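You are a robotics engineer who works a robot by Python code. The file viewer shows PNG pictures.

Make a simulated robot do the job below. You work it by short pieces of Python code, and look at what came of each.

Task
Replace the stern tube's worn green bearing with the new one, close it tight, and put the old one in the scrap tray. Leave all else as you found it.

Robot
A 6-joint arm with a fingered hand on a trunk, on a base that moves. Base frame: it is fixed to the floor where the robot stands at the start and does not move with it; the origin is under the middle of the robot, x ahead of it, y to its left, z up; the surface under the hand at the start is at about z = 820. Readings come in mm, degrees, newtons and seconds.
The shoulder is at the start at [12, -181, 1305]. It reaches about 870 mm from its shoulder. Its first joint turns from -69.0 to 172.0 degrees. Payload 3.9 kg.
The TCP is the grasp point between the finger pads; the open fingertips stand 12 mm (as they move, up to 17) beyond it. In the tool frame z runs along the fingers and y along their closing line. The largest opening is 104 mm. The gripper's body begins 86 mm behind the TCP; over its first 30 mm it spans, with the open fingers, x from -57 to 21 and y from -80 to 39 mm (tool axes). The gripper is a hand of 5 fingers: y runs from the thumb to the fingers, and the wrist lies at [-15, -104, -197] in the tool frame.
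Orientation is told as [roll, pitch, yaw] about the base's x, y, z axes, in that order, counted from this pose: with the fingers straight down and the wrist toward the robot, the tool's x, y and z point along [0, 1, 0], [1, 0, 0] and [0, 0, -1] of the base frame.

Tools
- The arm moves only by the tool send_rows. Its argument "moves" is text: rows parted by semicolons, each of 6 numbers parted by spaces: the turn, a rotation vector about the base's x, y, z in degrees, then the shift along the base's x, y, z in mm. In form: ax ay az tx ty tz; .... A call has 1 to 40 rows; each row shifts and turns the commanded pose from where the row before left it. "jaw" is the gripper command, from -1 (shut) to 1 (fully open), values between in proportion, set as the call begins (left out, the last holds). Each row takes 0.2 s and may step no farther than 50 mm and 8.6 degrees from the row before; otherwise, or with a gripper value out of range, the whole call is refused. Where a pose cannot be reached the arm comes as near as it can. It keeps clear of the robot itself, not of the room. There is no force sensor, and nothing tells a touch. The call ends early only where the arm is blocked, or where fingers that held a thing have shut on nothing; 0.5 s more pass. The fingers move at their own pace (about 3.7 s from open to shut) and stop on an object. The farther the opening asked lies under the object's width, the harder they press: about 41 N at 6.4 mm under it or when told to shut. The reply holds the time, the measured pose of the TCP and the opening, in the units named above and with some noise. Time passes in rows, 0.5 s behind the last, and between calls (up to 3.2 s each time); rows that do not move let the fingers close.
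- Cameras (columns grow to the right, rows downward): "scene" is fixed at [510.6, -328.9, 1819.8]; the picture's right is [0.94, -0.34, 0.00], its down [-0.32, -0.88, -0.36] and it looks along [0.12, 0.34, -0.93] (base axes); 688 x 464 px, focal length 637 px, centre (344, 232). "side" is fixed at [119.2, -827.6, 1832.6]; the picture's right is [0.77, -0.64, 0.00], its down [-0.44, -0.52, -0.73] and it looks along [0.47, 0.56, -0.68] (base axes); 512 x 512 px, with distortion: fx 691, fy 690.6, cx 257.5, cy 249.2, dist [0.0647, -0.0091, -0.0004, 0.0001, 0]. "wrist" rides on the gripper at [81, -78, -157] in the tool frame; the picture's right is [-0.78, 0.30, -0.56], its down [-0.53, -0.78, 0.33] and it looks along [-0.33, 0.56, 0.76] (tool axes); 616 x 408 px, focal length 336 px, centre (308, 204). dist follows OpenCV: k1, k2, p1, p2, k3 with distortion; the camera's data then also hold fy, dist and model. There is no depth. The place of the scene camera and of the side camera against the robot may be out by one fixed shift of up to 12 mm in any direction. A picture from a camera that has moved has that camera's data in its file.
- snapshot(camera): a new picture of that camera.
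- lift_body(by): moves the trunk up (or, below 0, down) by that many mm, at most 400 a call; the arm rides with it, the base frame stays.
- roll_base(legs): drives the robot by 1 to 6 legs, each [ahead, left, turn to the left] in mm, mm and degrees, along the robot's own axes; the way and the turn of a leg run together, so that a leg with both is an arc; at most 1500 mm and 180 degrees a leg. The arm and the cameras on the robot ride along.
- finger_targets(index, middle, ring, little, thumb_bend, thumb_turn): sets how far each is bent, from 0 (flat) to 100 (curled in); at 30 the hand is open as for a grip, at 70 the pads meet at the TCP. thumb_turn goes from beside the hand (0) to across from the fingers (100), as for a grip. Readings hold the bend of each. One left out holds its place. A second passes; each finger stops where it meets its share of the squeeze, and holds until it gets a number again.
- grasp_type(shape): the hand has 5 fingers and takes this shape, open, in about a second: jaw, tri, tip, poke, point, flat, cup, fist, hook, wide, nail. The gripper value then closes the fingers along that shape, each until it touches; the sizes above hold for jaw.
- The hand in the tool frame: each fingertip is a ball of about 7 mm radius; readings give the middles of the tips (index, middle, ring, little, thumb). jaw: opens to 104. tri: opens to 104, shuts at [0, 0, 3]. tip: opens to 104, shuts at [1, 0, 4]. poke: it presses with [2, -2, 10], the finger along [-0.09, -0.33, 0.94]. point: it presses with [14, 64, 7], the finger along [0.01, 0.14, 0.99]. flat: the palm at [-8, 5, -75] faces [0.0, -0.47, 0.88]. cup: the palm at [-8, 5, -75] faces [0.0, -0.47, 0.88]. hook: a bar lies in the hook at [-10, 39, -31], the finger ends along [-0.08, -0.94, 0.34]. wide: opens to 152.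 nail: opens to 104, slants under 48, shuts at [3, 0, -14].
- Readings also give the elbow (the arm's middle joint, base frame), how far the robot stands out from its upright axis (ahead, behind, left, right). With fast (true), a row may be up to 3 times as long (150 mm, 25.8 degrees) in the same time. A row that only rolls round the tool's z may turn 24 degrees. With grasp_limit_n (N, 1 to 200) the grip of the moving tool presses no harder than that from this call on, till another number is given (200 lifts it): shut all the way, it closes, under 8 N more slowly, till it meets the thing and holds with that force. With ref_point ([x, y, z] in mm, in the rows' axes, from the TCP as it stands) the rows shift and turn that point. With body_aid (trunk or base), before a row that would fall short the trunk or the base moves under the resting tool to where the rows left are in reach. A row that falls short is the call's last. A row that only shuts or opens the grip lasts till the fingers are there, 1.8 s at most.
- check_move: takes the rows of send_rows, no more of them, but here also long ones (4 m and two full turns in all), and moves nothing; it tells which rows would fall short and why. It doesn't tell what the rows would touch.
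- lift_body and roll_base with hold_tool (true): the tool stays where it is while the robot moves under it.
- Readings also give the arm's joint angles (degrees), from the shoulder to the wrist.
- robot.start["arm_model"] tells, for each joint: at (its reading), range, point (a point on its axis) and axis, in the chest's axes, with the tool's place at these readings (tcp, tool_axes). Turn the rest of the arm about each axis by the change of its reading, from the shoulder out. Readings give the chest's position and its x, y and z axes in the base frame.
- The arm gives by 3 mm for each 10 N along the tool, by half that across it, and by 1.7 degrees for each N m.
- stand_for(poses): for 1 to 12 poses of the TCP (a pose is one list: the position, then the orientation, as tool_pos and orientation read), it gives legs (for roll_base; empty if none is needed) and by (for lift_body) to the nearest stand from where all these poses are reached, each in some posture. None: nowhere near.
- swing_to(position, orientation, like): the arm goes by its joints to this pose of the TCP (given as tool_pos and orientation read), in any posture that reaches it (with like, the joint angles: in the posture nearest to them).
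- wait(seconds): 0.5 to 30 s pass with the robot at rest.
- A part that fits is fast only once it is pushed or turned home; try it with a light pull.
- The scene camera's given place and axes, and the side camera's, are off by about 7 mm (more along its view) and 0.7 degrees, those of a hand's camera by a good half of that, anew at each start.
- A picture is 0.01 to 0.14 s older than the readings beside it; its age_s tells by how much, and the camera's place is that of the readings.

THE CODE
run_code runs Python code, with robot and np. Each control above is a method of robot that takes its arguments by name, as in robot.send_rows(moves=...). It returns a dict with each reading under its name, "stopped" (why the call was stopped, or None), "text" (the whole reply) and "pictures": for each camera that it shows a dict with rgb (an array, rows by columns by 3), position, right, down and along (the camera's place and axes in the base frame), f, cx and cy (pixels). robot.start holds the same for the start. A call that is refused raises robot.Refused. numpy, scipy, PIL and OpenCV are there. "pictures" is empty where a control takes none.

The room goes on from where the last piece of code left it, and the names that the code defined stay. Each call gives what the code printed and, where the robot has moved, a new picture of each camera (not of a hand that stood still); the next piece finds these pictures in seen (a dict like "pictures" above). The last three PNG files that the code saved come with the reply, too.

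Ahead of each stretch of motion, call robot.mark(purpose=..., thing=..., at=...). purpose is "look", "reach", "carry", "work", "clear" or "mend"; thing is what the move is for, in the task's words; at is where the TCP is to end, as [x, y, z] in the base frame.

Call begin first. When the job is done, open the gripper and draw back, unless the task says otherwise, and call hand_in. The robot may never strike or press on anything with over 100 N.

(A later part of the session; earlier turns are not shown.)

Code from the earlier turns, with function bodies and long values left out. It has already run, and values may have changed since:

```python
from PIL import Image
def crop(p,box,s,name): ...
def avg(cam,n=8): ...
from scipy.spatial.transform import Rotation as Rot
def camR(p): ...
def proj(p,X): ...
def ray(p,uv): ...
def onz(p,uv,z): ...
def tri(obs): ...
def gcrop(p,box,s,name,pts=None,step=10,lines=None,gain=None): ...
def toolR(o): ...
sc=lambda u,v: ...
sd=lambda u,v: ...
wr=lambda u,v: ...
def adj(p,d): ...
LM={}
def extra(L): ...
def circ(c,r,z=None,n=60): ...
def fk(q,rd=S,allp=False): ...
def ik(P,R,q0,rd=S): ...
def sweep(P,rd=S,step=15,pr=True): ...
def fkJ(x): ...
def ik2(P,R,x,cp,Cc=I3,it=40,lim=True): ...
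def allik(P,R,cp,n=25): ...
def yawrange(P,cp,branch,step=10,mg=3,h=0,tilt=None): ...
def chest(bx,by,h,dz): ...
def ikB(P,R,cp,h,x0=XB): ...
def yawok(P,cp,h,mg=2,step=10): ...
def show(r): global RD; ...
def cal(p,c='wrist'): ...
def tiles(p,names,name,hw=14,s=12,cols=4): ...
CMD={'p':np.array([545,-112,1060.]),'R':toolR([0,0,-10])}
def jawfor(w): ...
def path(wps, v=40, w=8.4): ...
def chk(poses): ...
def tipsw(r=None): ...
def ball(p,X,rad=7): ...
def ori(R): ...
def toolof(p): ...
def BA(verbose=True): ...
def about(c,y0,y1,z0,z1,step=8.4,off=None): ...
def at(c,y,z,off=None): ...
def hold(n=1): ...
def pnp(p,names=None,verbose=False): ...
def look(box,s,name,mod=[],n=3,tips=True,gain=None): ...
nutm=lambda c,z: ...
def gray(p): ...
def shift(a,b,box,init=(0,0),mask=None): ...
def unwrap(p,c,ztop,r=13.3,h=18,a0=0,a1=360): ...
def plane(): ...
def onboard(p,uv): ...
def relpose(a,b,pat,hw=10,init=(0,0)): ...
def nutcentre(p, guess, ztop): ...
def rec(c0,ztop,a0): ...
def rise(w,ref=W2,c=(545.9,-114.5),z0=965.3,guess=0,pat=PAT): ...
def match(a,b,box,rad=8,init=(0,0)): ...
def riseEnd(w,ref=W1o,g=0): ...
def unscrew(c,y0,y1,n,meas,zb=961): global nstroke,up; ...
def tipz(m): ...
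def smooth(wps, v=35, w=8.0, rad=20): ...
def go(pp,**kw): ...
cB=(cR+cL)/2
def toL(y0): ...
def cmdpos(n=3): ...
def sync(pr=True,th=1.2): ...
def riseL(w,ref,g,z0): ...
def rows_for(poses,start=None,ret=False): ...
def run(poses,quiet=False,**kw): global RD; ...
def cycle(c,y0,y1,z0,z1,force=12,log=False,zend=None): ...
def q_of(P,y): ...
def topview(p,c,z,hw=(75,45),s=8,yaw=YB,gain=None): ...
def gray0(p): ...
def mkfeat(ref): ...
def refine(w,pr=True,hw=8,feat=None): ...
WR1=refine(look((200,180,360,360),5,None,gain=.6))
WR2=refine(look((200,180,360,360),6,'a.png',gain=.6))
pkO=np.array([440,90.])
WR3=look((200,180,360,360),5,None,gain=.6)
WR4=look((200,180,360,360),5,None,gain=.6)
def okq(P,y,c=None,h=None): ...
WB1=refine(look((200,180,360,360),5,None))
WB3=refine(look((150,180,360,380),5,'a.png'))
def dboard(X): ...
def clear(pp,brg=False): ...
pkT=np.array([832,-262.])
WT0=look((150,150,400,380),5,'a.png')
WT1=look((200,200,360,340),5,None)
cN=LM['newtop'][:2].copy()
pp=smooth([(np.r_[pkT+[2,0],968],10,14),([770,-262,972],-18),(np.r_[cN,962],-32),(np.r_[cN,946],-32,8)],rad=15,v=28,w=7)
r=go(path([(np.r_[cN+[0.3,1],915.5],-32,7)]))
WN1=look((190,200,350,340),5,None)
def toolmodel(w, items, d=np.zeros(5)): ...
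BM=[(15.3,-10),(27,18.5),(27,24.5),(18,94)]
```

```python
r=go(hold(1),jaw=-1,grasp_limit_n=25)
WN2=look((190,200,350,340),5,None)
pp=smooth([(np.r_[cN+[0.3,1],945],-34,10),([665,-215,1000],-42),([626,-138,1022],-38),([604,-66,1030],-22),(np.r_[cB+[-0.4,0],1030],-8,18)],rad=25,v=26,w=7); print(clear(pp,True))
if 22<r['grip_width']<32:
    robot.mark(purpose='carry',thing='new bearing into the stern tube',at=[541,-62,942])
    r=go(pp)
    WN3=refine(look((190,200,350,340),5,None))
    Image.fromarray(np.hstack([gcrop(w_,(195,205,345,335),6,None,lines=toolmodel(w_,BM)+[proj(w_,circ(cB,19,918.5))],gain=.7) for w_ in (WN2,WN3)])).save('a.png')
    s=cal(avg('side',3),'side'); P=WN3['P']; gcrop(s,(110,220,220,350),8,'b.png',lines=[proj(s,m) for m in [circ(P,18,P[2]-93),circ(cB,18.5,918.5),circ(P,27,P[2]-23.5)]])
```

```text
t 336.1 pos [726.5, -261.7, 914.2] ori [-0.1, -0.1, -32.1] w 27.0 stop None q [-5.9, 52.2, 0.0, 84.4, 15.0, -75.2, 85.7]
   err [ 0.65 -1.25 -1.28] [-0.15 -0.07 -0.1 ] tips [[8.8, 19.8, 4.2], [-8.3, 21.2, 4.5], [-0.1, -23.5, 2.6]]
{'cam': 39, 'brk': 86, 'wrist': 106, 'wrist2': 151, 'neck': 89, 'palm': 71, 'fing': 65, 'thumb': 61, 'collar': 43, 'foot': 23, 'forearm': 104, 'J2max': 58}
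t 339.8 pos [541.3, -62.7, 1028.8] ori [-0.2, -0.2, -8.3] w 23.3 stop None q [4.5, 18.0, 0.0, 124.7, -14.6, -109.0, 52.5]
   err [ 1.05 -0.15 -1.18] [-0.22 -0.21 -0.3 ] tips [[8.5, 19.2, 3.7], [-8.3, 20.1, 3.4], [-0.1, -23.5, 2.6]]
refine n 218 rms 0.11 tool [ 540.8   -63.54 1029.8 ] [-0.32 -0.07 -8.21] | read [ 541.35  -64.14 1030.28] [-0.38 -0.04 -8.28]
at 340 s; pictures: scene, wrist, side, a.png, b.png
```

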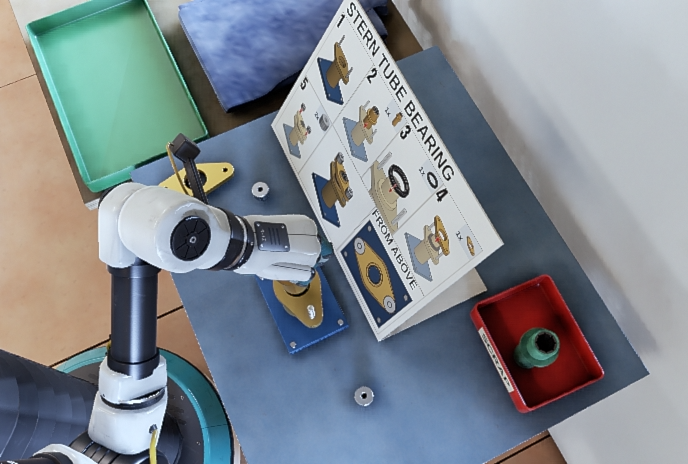

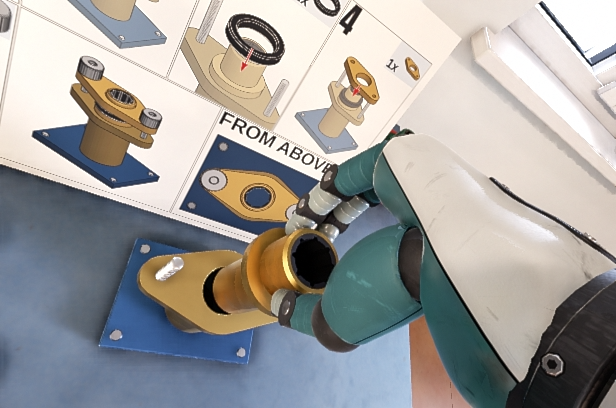

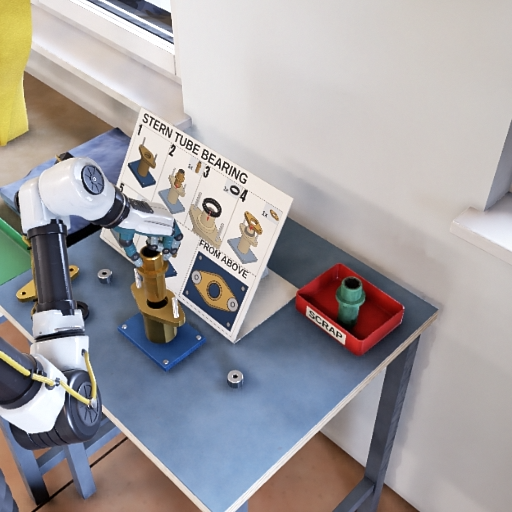

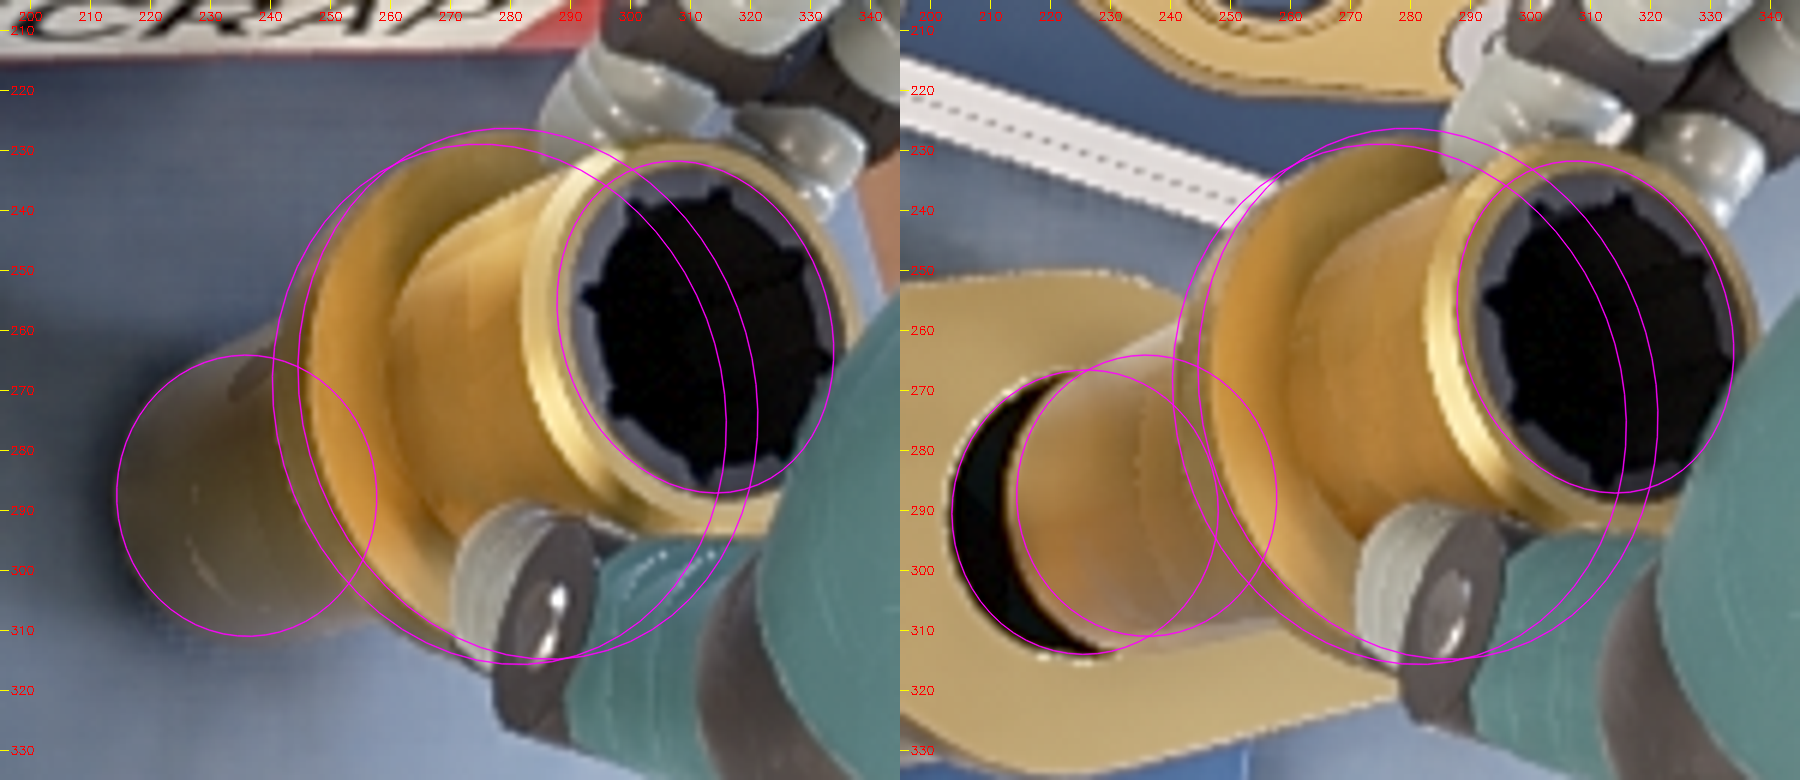

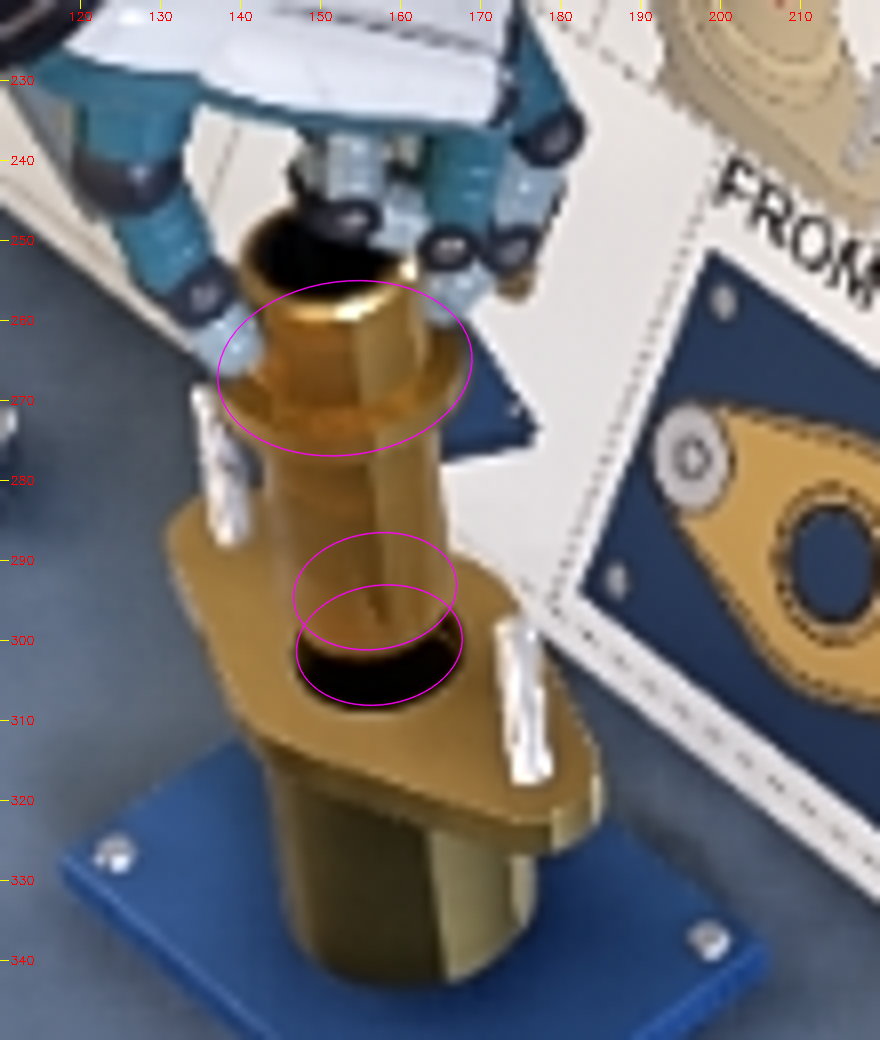

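```python
c=CMD['p'][:2]+[0.3,0.3]
r=go(path([(np.r_[c,1016],-8,6),(np.r_[c,1004],-8,3)]))
WN4=refine(look((190,200,350,340),5,None))
gcrop(WN4,(195,205,345,335),7,'a.png',lines=toolmodel(WN4,BM)+[proj(WN4,circ(cB,19,918.5))],gain=.7); print(match(WN3,WN4,(283,230,325,285)))
```

```text
t 342.1 pos [540.0, -62.9, 1002.8] ori [-0.2, -0.2, -8.3] w 23.0 stop None q [1.9, 16.5, 0.0, 122.1, -15.9, -104.2, 53.8]
   err [-0.55 -0.65 -1.18] [-0.22 -0.21 -0.3 ] tips [[8.5, 19.2, 3.7], [-8.7, 19.6, 4.6], [-0.1, -23.5, 2.6]]
refine n 204 rms 0.13 tool [ 541.08  -62.3  1003.33] [-0.35 -0.06 -8.3 ] | read [ 540.26  -63.42 1003.02] [-0.34  0.02 -8.29]
(array([-1.21,  0.02], dtype=float32), 0.998)
at 342 s; pictures: scene, wrist, side, a.png
```

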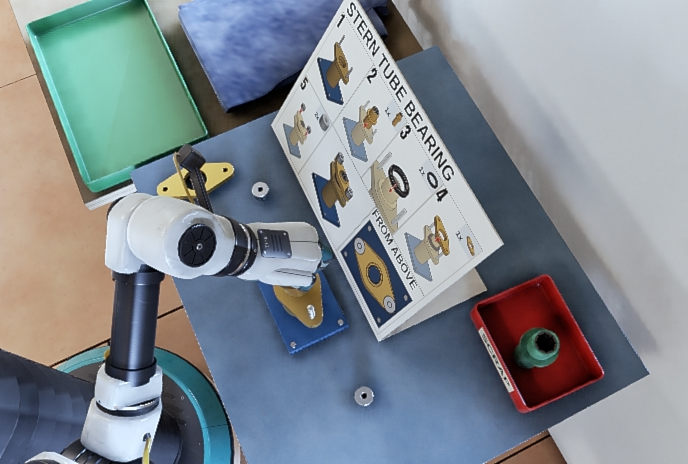

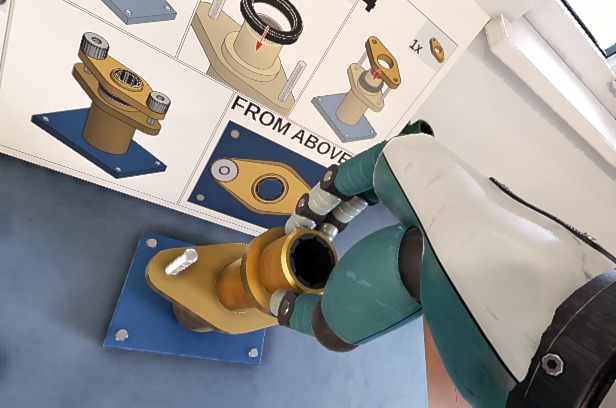

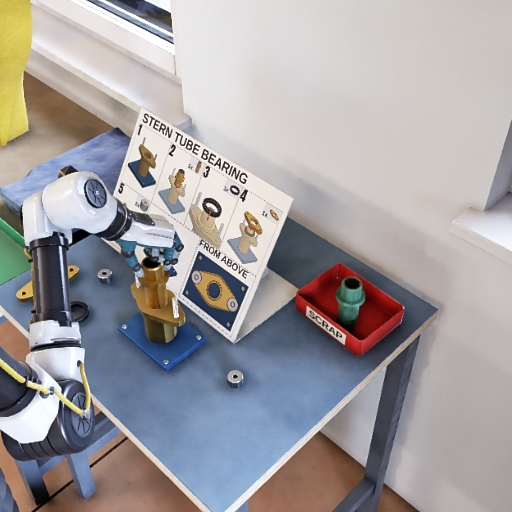

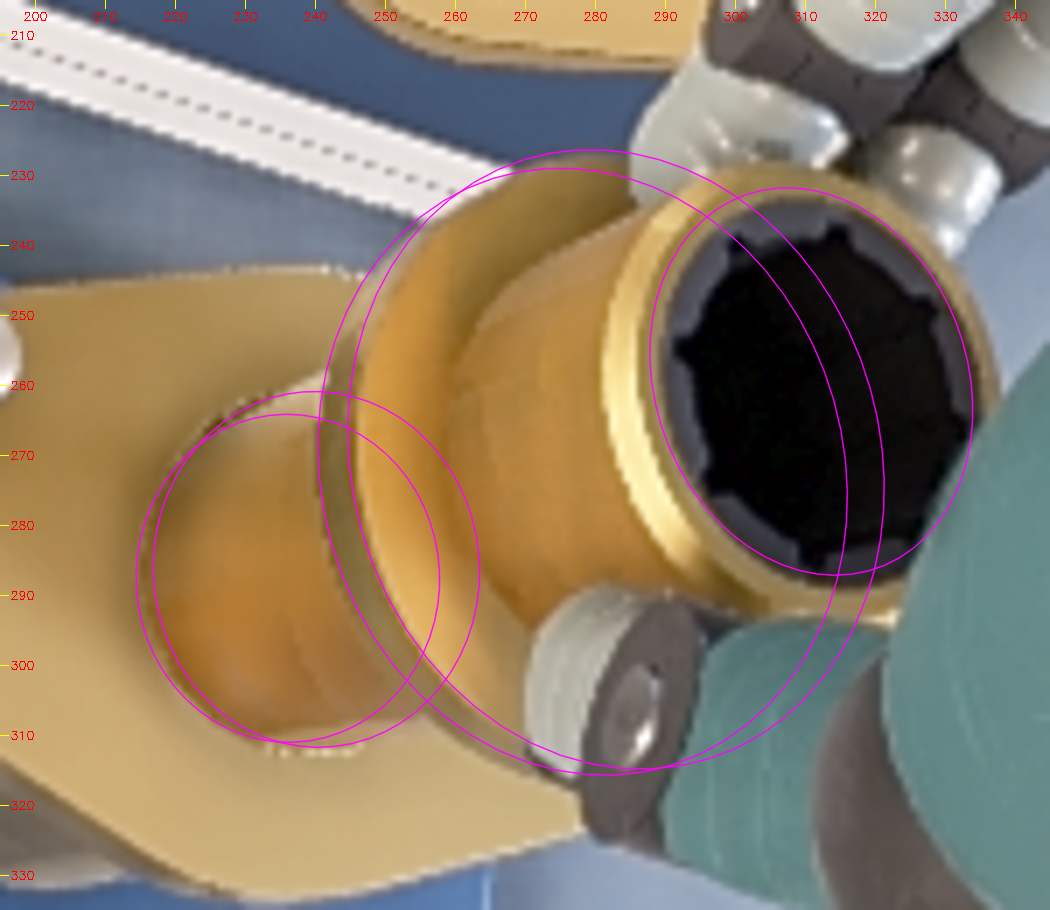

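```python
robot.mark(purpose='work',thing='new bearing (push home)',at=[541,-62,942])
r=go(path([(np.r_[c,950],-8,7)]))
if r['tool_pos'][2]-CMD['p'][2]<2.5:
    r=go(path([(np.r_[c,938],-8,3)]))
WN5=refine(look((190,200,350,340),5,None))
mod=[circ(cB,27,918.5),circ(cB,27,924.5),circ(cB,15.3,953)]
Image.fromarray(np.hstack([gcrop(w_,(215,205,345,335),7,None,lines=[proj(w_,m) for m in mod],gain=.7) for w_ in (WB1,WN5)])).save('a.png')
s=cal(avg('side',3),'side'); gcrop(s,(110,240,220,350),8,'b.png')
```

```text
t 344.0 pos [540.5, -63.2, 950.8] ori [-0.3, -0.2, -8.4] w 23.0 stop None q [-2.4, 14.3, 0.0, 115.9, -18.0, -94.4, 56.7]
   err [-0.05 -0.95  0.82] [-0.32 -0.19 -0.4 ] tips [[9.1, 20.4, 3.8], [-8.7, 19.6, 4.6], [0.9, -25.1, 3.4]]
t 345.2 pos [541.8, -62.9, 941.6] ori [-0.1, -0.3, -8.4] w 23.2 stop None q [-3.0, 14.2, 0.0, 114.7, -18.1, -92.4, 57.5]
   err [ 1.25 -0.65  3.62] [-0.14 -0.32 -0.4 ] tips [[9.0, 18.6, 3.6], [-8.7, 19.6, 4.6], [1.4, -24.0, 3.5]]
refine n 148 rms 0.16 tool [541.62 -62.31 941.04] [-0.12 -0.18 -8.27] | read [540.59 -62.93 940.69] [-0.28 -0.02 -8.35]
at 345 s; pictures: scene, wrist, side, a.png, b.png
```

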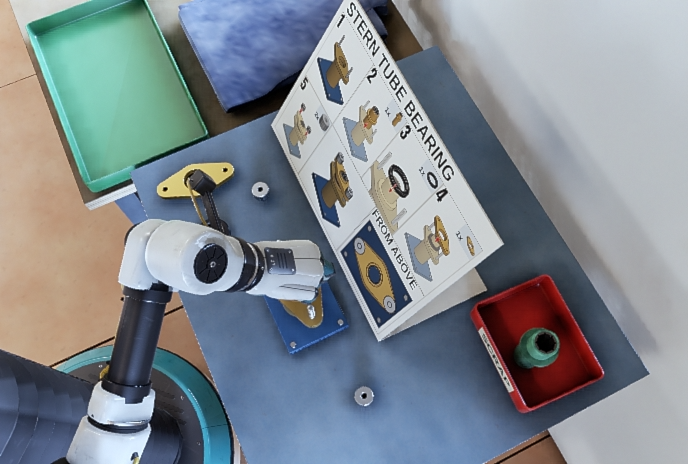

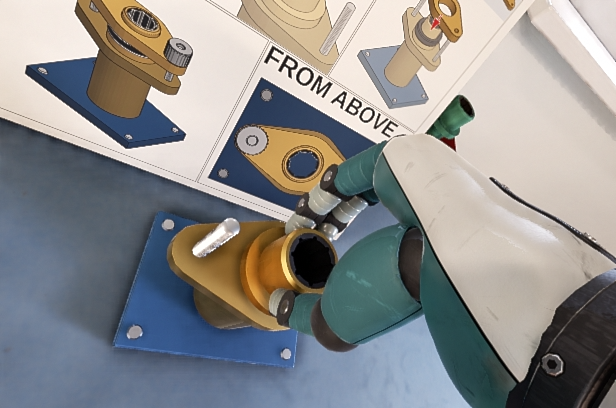

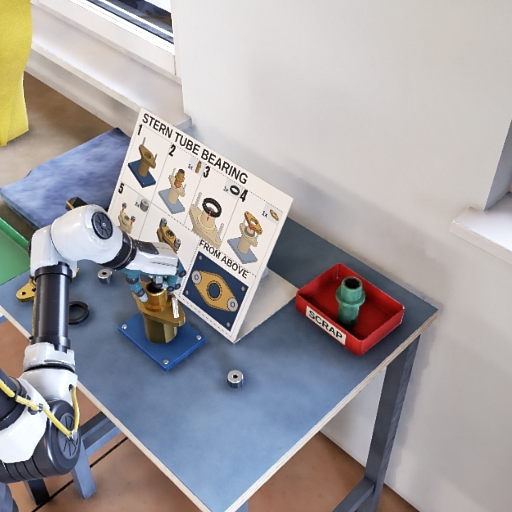

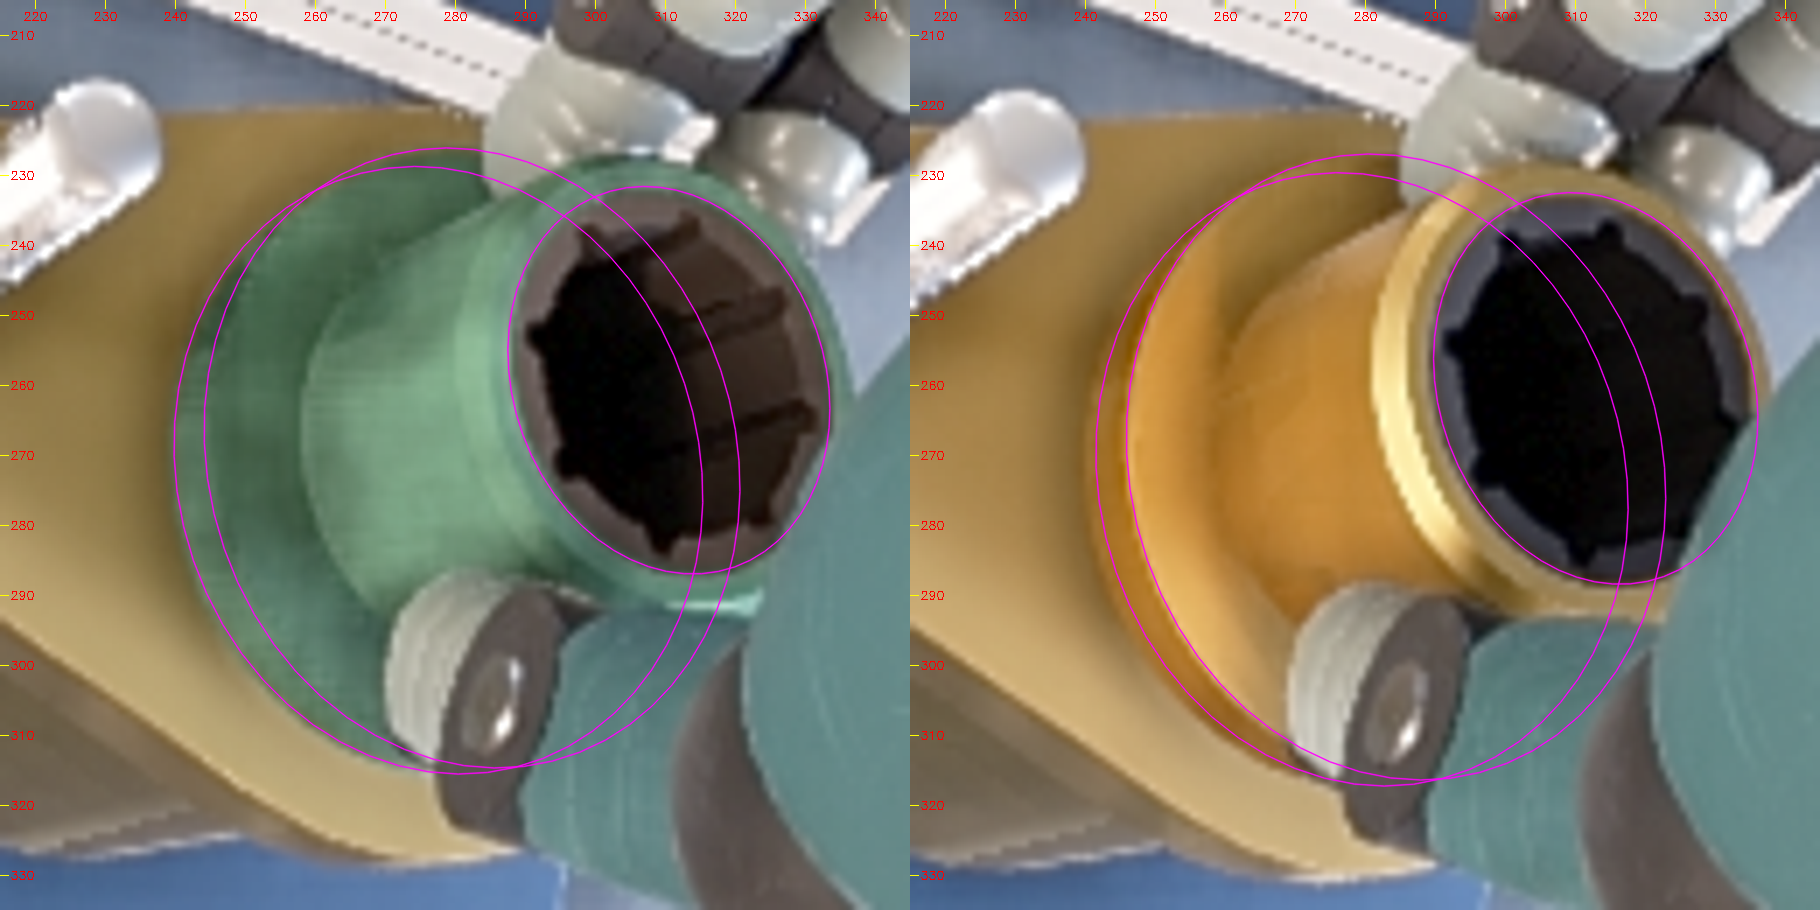

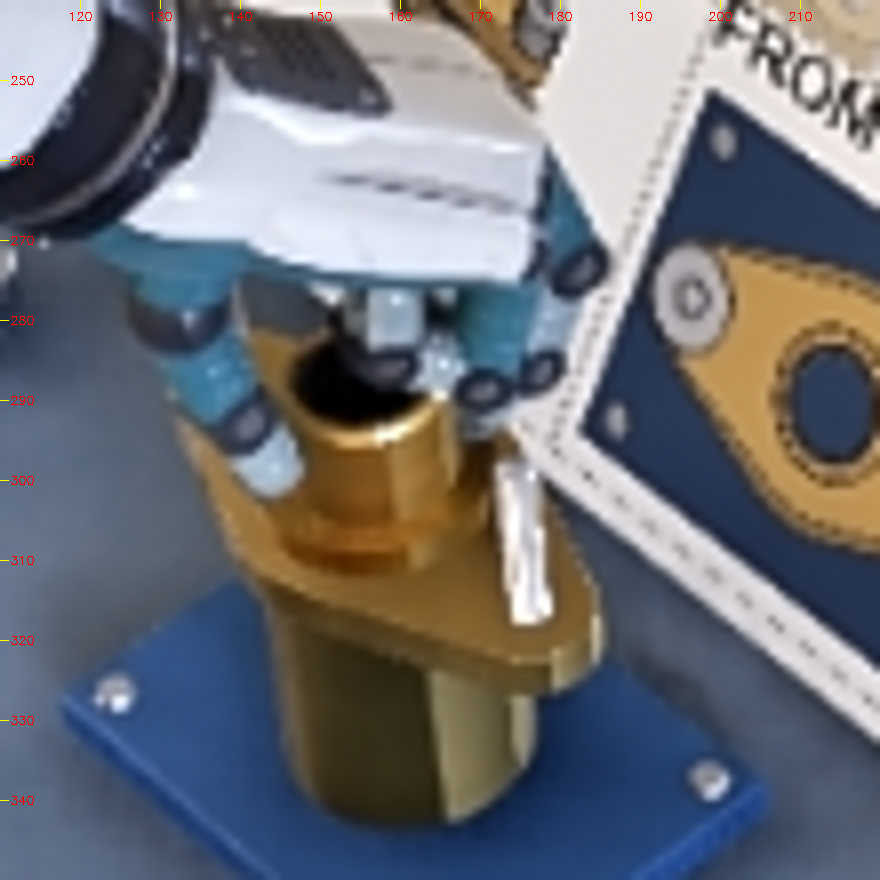

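```python
robot.mark(purpose='clear',thing='new bearing',at=[541,-62,995])
pp=path([(np.r_[c,941.5],-8)]); r=go(pp*3,jaw=jawfor(68))
robot.mark(purpose='reach',thing='black sealing ring',at=[440,90,833])
r=go(smooth([(np.r_[c,995],-4,18),([520,-15,1000],35),([460,70,975],78),(np.r_[pkO,925],85),(np.r_[pkO,850],85,25),(np.r_[pkO,833],85,6)],rad=25,v=32,w=8.3))
WR5=look((200,180,360,360),5,None,gain=.6); Image.fromarray(np.hstack([WR4['im'],WR5['im']])).save('a.png'); print(match(WR4,WR5,(245,215,300,300)),WR4['P'],WR5['P'])
```

```text
t 346.3 pos [541.5, -63.3, 941.2] ori [-0.2, -0.1, -8.3] w 68.6 stop None q [-3.1, 14.3, 0.0, 114.8, -17.9, -92.6, 57.5]
   err [ 0.95 -1.05 -0.28] [-0.21 -0.11 -0.3 ] tips [[9.1, 40.1, 3.6], [-8.5, 42.7, 3.6], [-0.2, -43.5, 2.7]]
t 350.9 pos [439.9, 90.4, 832.9] ori [-0.1, 0.1, 84.6] w 68.5 stop None q [0.4, 5.7, 0.0, 101.5, 26.2, -70.9, -34.9]
   err [-0.15  0.45 -0.08] [-0.07 -0.08 -0.4 ] tips [[8.5, 41.2, 4.5], [-8.5, 42.7, 3.6], [-0.2, -43.5, 2.7]]
(array([-0.07, -1.27], dtype=float32), 0.994) [441.28  90.95 832.95] [441.42  89.79 833.56]
at 351 s; pictures: scene, wrist, side, a.png
```

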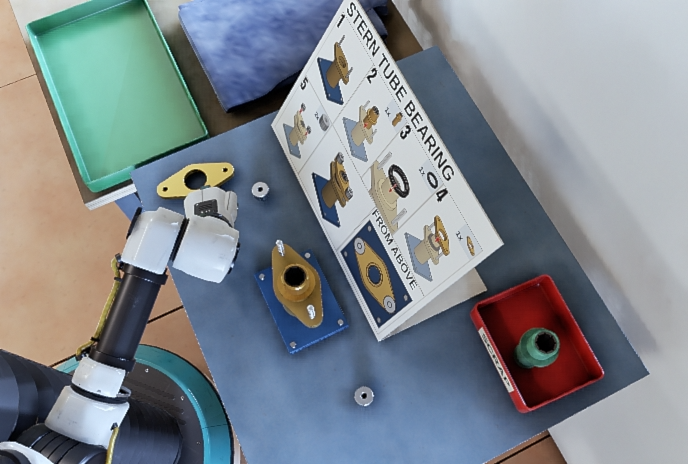

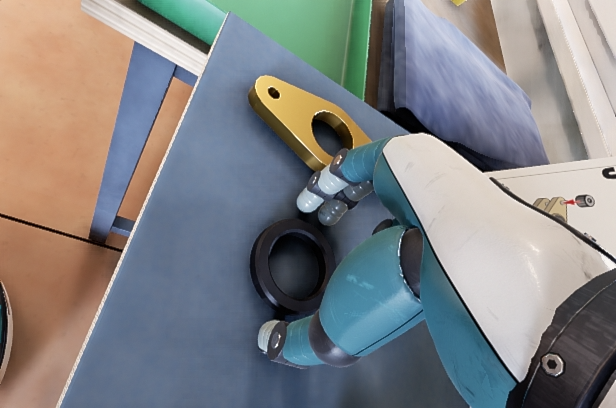

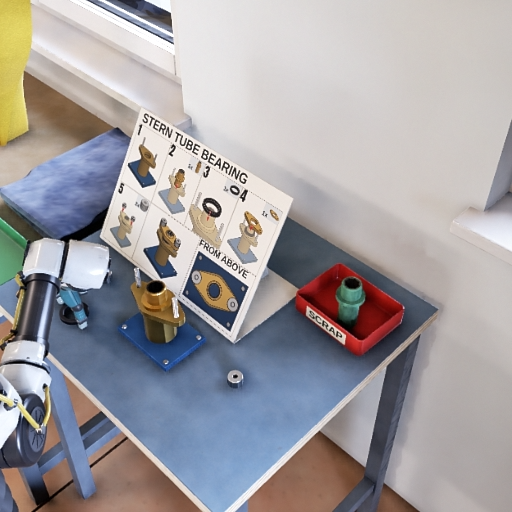

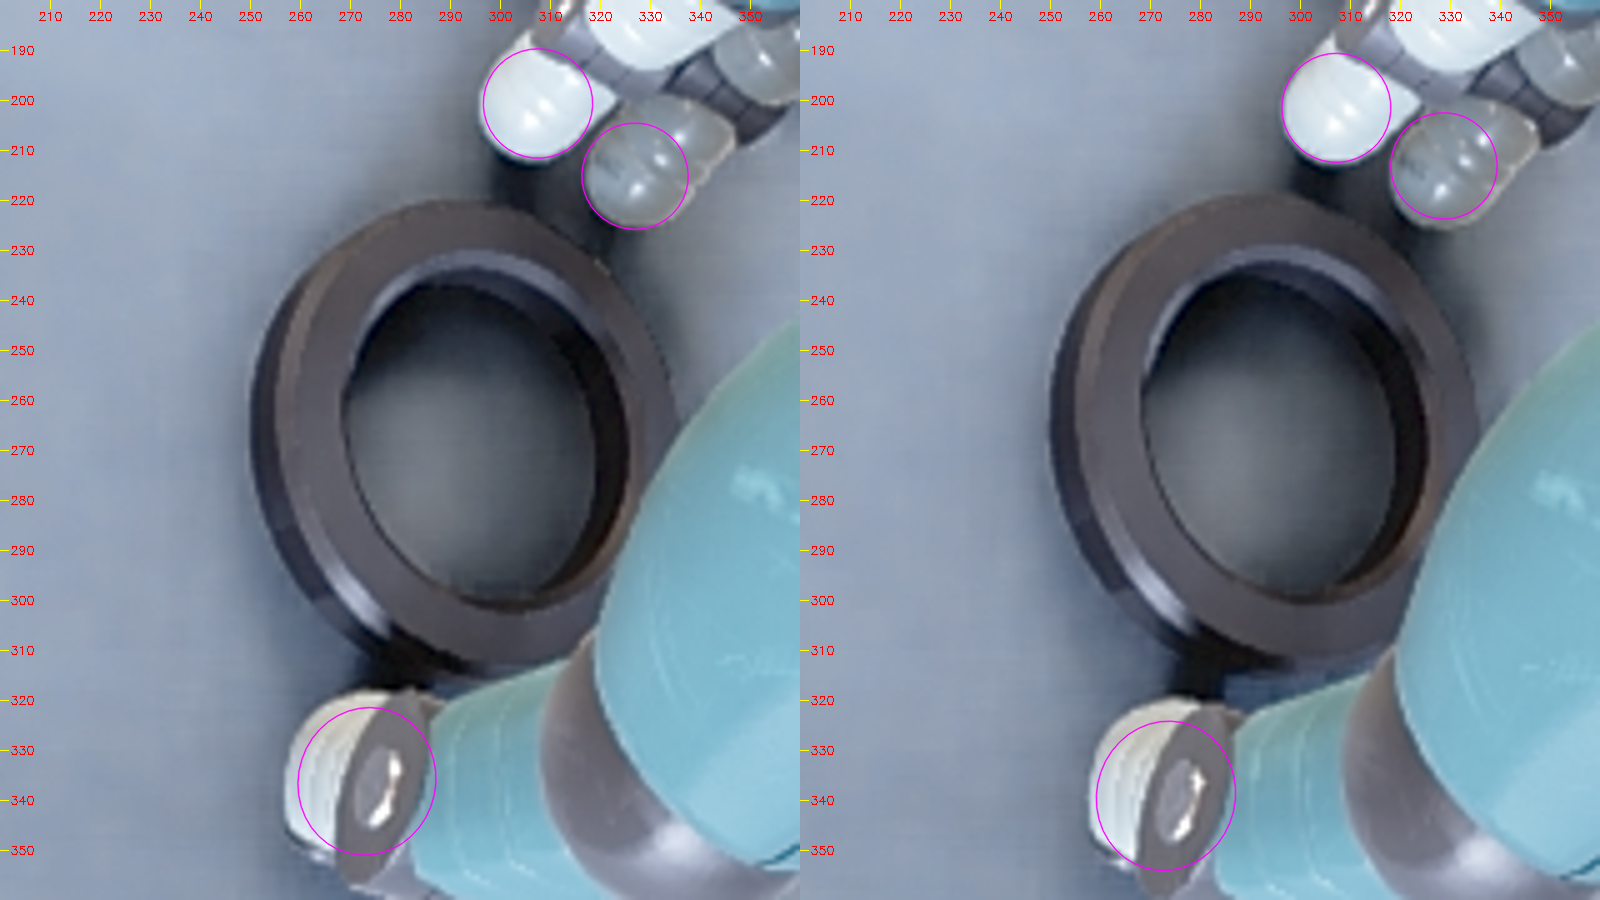

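```python
r=go(path([(np.r_[pkO,831.7],85)]),jaw=jawfor(62),quiet=True)
r=go(hold(1),jaw=-1,grasp_limit_n=9)
WR6=look((200,180,360,360),5,None,gain=.6)
robot.mark(purpose='carry',thing='black sealing ring onto the new bearing',at=[541,-62,935])
r=go(path([(np.r_[pkO,856],85,8)]))
WR7=look((200,180,360,360),5,None,gain=.6); Image.fromarray(np.hstack([WR6['im'],WR7['im']])).save('a.png'); print(match(WR3,WR6,(245,215,300,300)),match(WR3,WR7,(245,215,300,300)))
```

```text
t 353.4 pos [440.3, 91.3, 832.5] ori [-0.1, 0.0, 84.6] w 49.1 stop None q [0.5, 5.6, 0.0, 101.2, 26.1, -70.6, -35.1]
   err [0.25 1.35 0.82] [ 0.03 -0.09 -0.4 ] tips [[8.8, 31.5, 3.8], [-9.6, 32.5, 3.7], [0.2, -33.4, 2.5]]
t 354.6 pos [438.7, 89.8, 855.7] ori [-0.2, 0.1, 84.6] w 49.1 stop None q [0.5, 6.1, 0.0, 105.4, 26.0, -74.5, -33.0]
   err [-1.35 -0.15 -0.28] [-0.08 -0.18 -0.4 ] tips [[8.8, 31.5, 3.8], [-9.6, 32.5, 3.7], [0.2, -33.4, 2.5]]
(array([-1.36, -1.25], dtype=float32), 0.946) (array([-8., -8.]), 0.469)
at 355 s; pictures: scene, wrist, side, a.png
```

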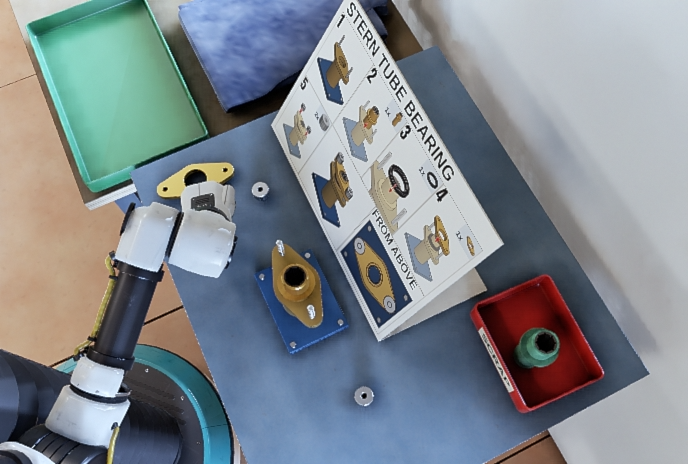

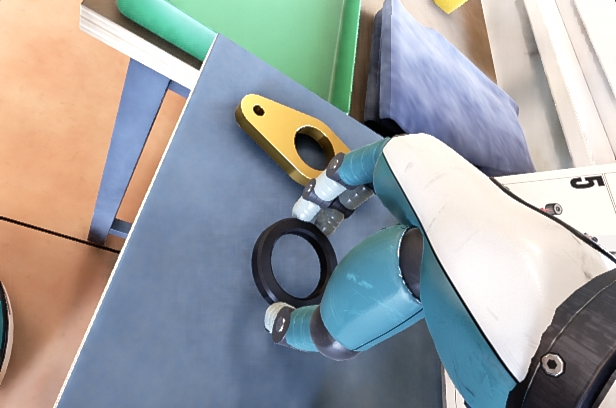

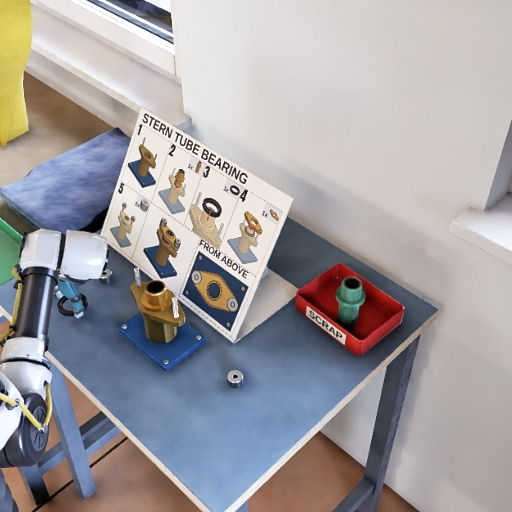

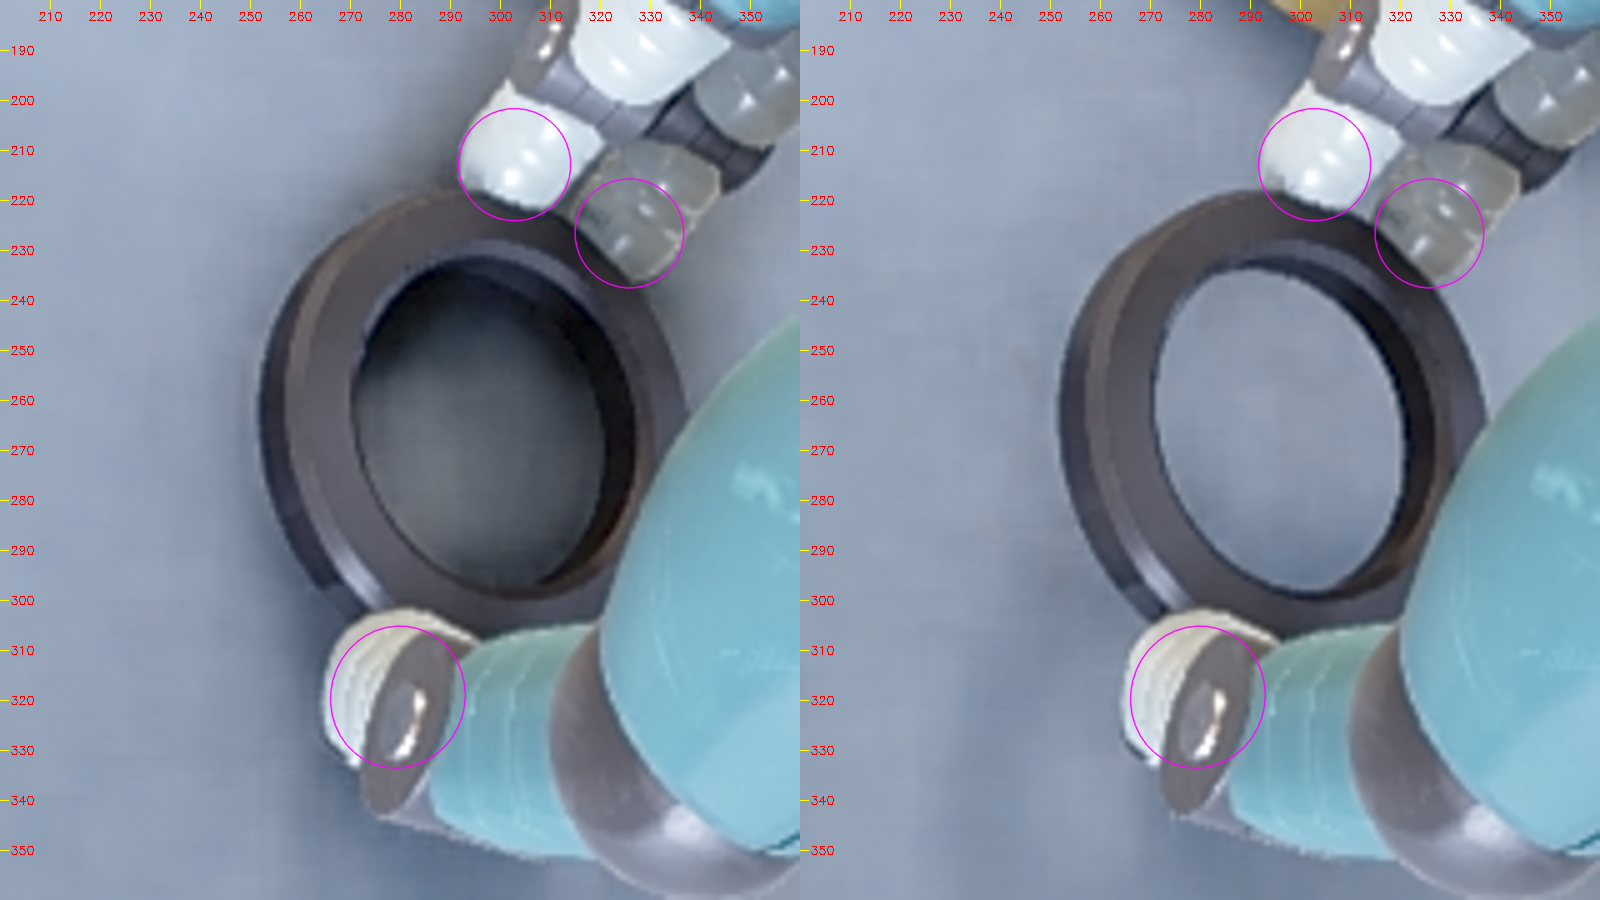

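```python
oR=np.array([-0.5,0.7,0]); c=at(cB,22,0,oR)[:2]+[-0.5,0]
r=go(smooth([(np.r_[pkO,930],85),([470,60,992],72),([532,-42,998],30),(np.r_[c,990],22,14),(np.r_[c,969],22,6)],rad=25,v=30,w=8))
WR8=refine(look((200,180,360,360),5,None,gain=.6))
RM=[(19.3,2),(19.3,8),(27.5,2),(27.5,8)]
Image.fromarray(np.hstack([gcrop(WR2,(230,205,350,330),7,None,lines=toolmodel(WR2,RM,np.array([-0.75,-.4,-1,0,0])),gain=.6),gcrop(WR8,(230,205,350,330),7,None,lines=toolmodel(WR8,RM,np.r_[oR[:2],0.5,0,0]),gain=.6)])).save('a.png')
print('ring centre',WR8['P']+WR8['R']@oR,cB)
```

```text
t 358.8 pos [539.1, -62.7, 969.4] ori [-0.2, 0.2, 22.1] w 49.1 stop None q [-12.0, 33.6, 0.0, 125.5, 7.8, -82.0, 45.1]
   err [-0.25 -0.35  0.42] [-0.24  0.08  0.1 ] tips [[8.8, 31.5, 3.8], [-8.9, 32.6, 4.2], [0.1, -33.1, 3.0]]
refine n 167 rms 0.12 tool [540.4  -62.72 968.96] [-0.16  0.22 22.07] | read [540.51 -64.29 967.78] [-0.35  0.29 22.06]
ring centre [541.24 -62.92 968.96] [540.65 -62.5 ]
at 359 s; pictures: scene, wrist, side, a.png
```

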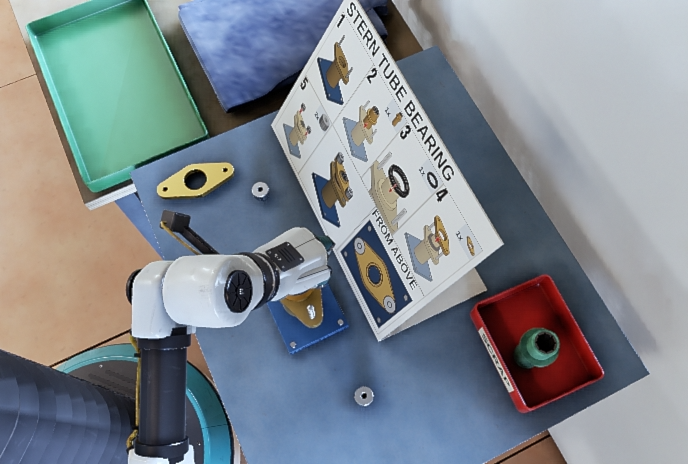

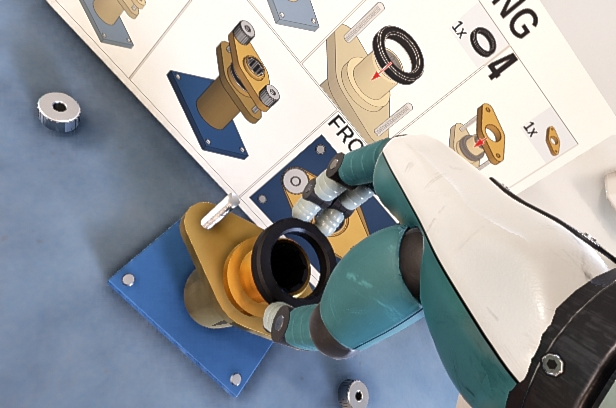

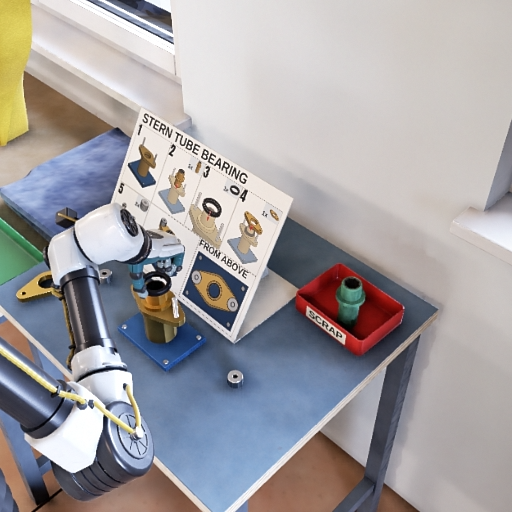

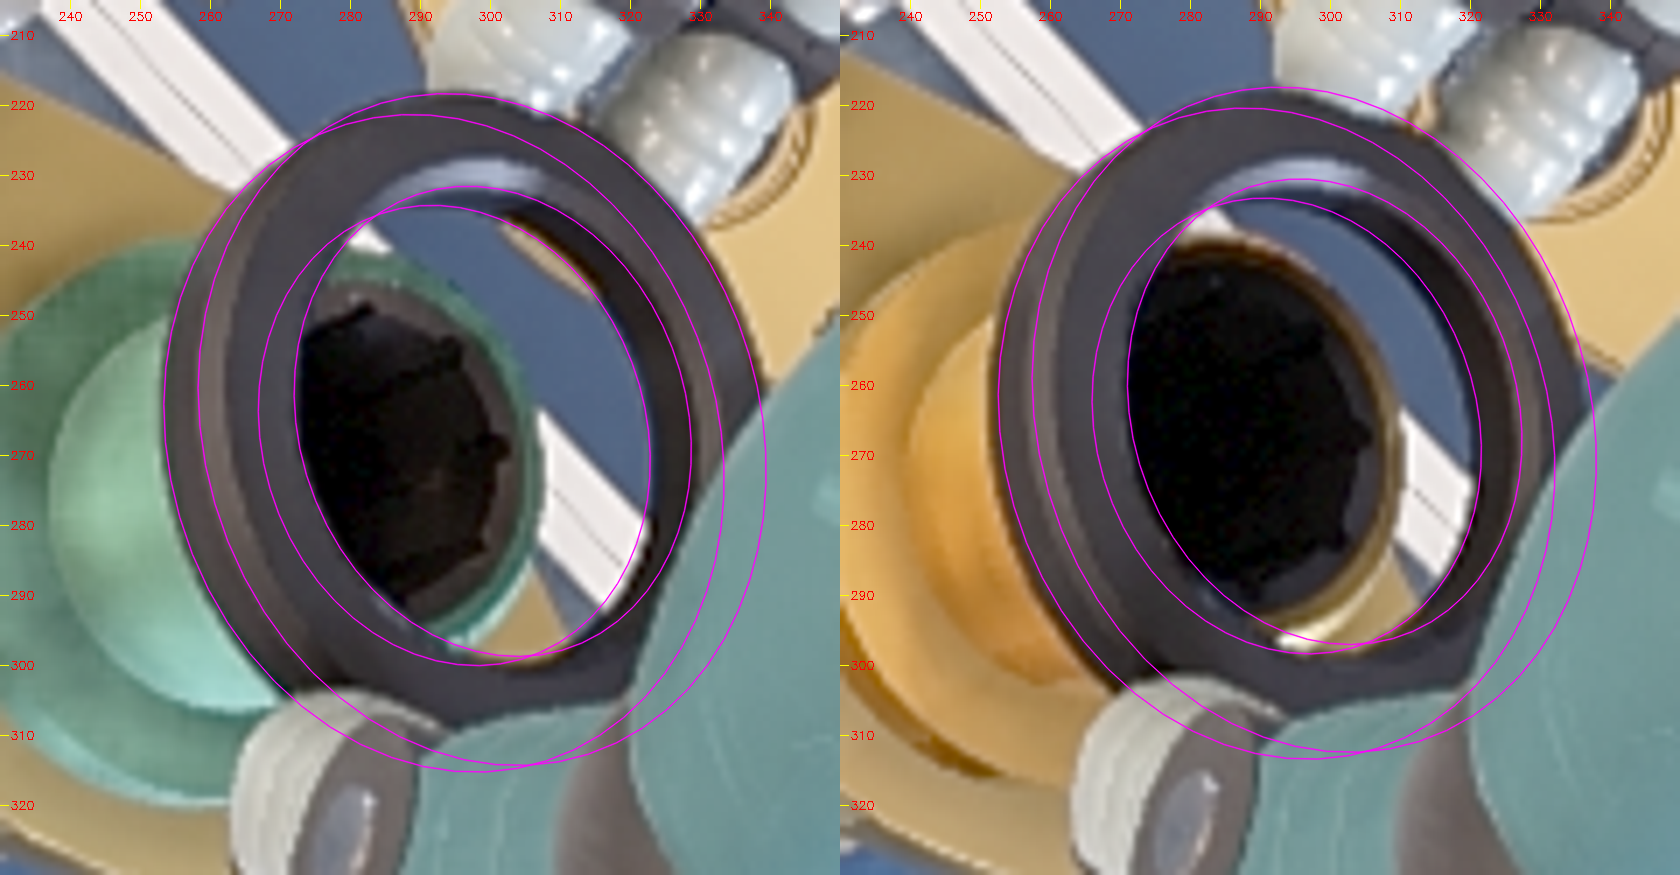

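```python
c=CMD['p'][:2]+[0,0.2]
r=go(path([(np.r_[c,951],22,3.5)]))
w=look((200,180,360,360),5,None,gain=.6); print(match(WR8,w,(300,222,335,245),rad=5))
if r['tool_pos'][2]-CMD['p'][2]<2.5:
    r=go(path([(np.r_[c,933.3],22,3.5)]))
WR9=refine(look((200,180,360,360),5,None,gain=.6))
mod=[circ(cB,27.5,926.5),circ(cB,27.5,932.5),circ(cB,15.3,953)]
Image.fromarray(np.hstack([gcrop(w_,(230,205,350,330),7,None,lines=[proj(w_,m) for m in mod],gain=.6) for w_ in (WR1,WR9)])).save('a.png')
s=cal(avg('side',3),'side'); gcrop(s,(110,240,220,350),8,'b.png')
```

```text
t 360.5 pos [540.4, -62.9, 950.7] ori [-0.2, 0.2, 22.1] w 49.1 stop None q [-12.3, 30.9, 0.0, 122.9, 5.7, -79.3, 43.4]
   err [ 1.05 -0.75 -0.28] [-0.24  0.08  0.1 ] tips [[8.8, 31.5, 3.8], [-8.3, 33.1, 3.4], [1.2, -32.6, 2.8]]
(array([0.8, 0.6], dtype=float32), 0.9)
t 361.9 pos [539.8, -60.9, 936.5] ori [-0.1, -0.1, 22.0] w 49.2 stop None q [-12.7, 28.7, 0.0, 120.7, 3.8, -76.7, 42.2]
   err [0.45 1.25 3.22] [-0.03 -0.16  0.  ] tips [[8.8, 31.5, 3.8], [-8.9, 31.8, 3.9], [1.2, -32.6, 2.8]]
refine n 152 rms 0.13 tool [539.76 -61.76 935.85] [-0.22 -0.15 22.08] | read [539.83 -62.45 935.42] [-0.36 -0.03 22.07]
at 362 s; pictures: scene, wrist, side, a.png, b.png
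```

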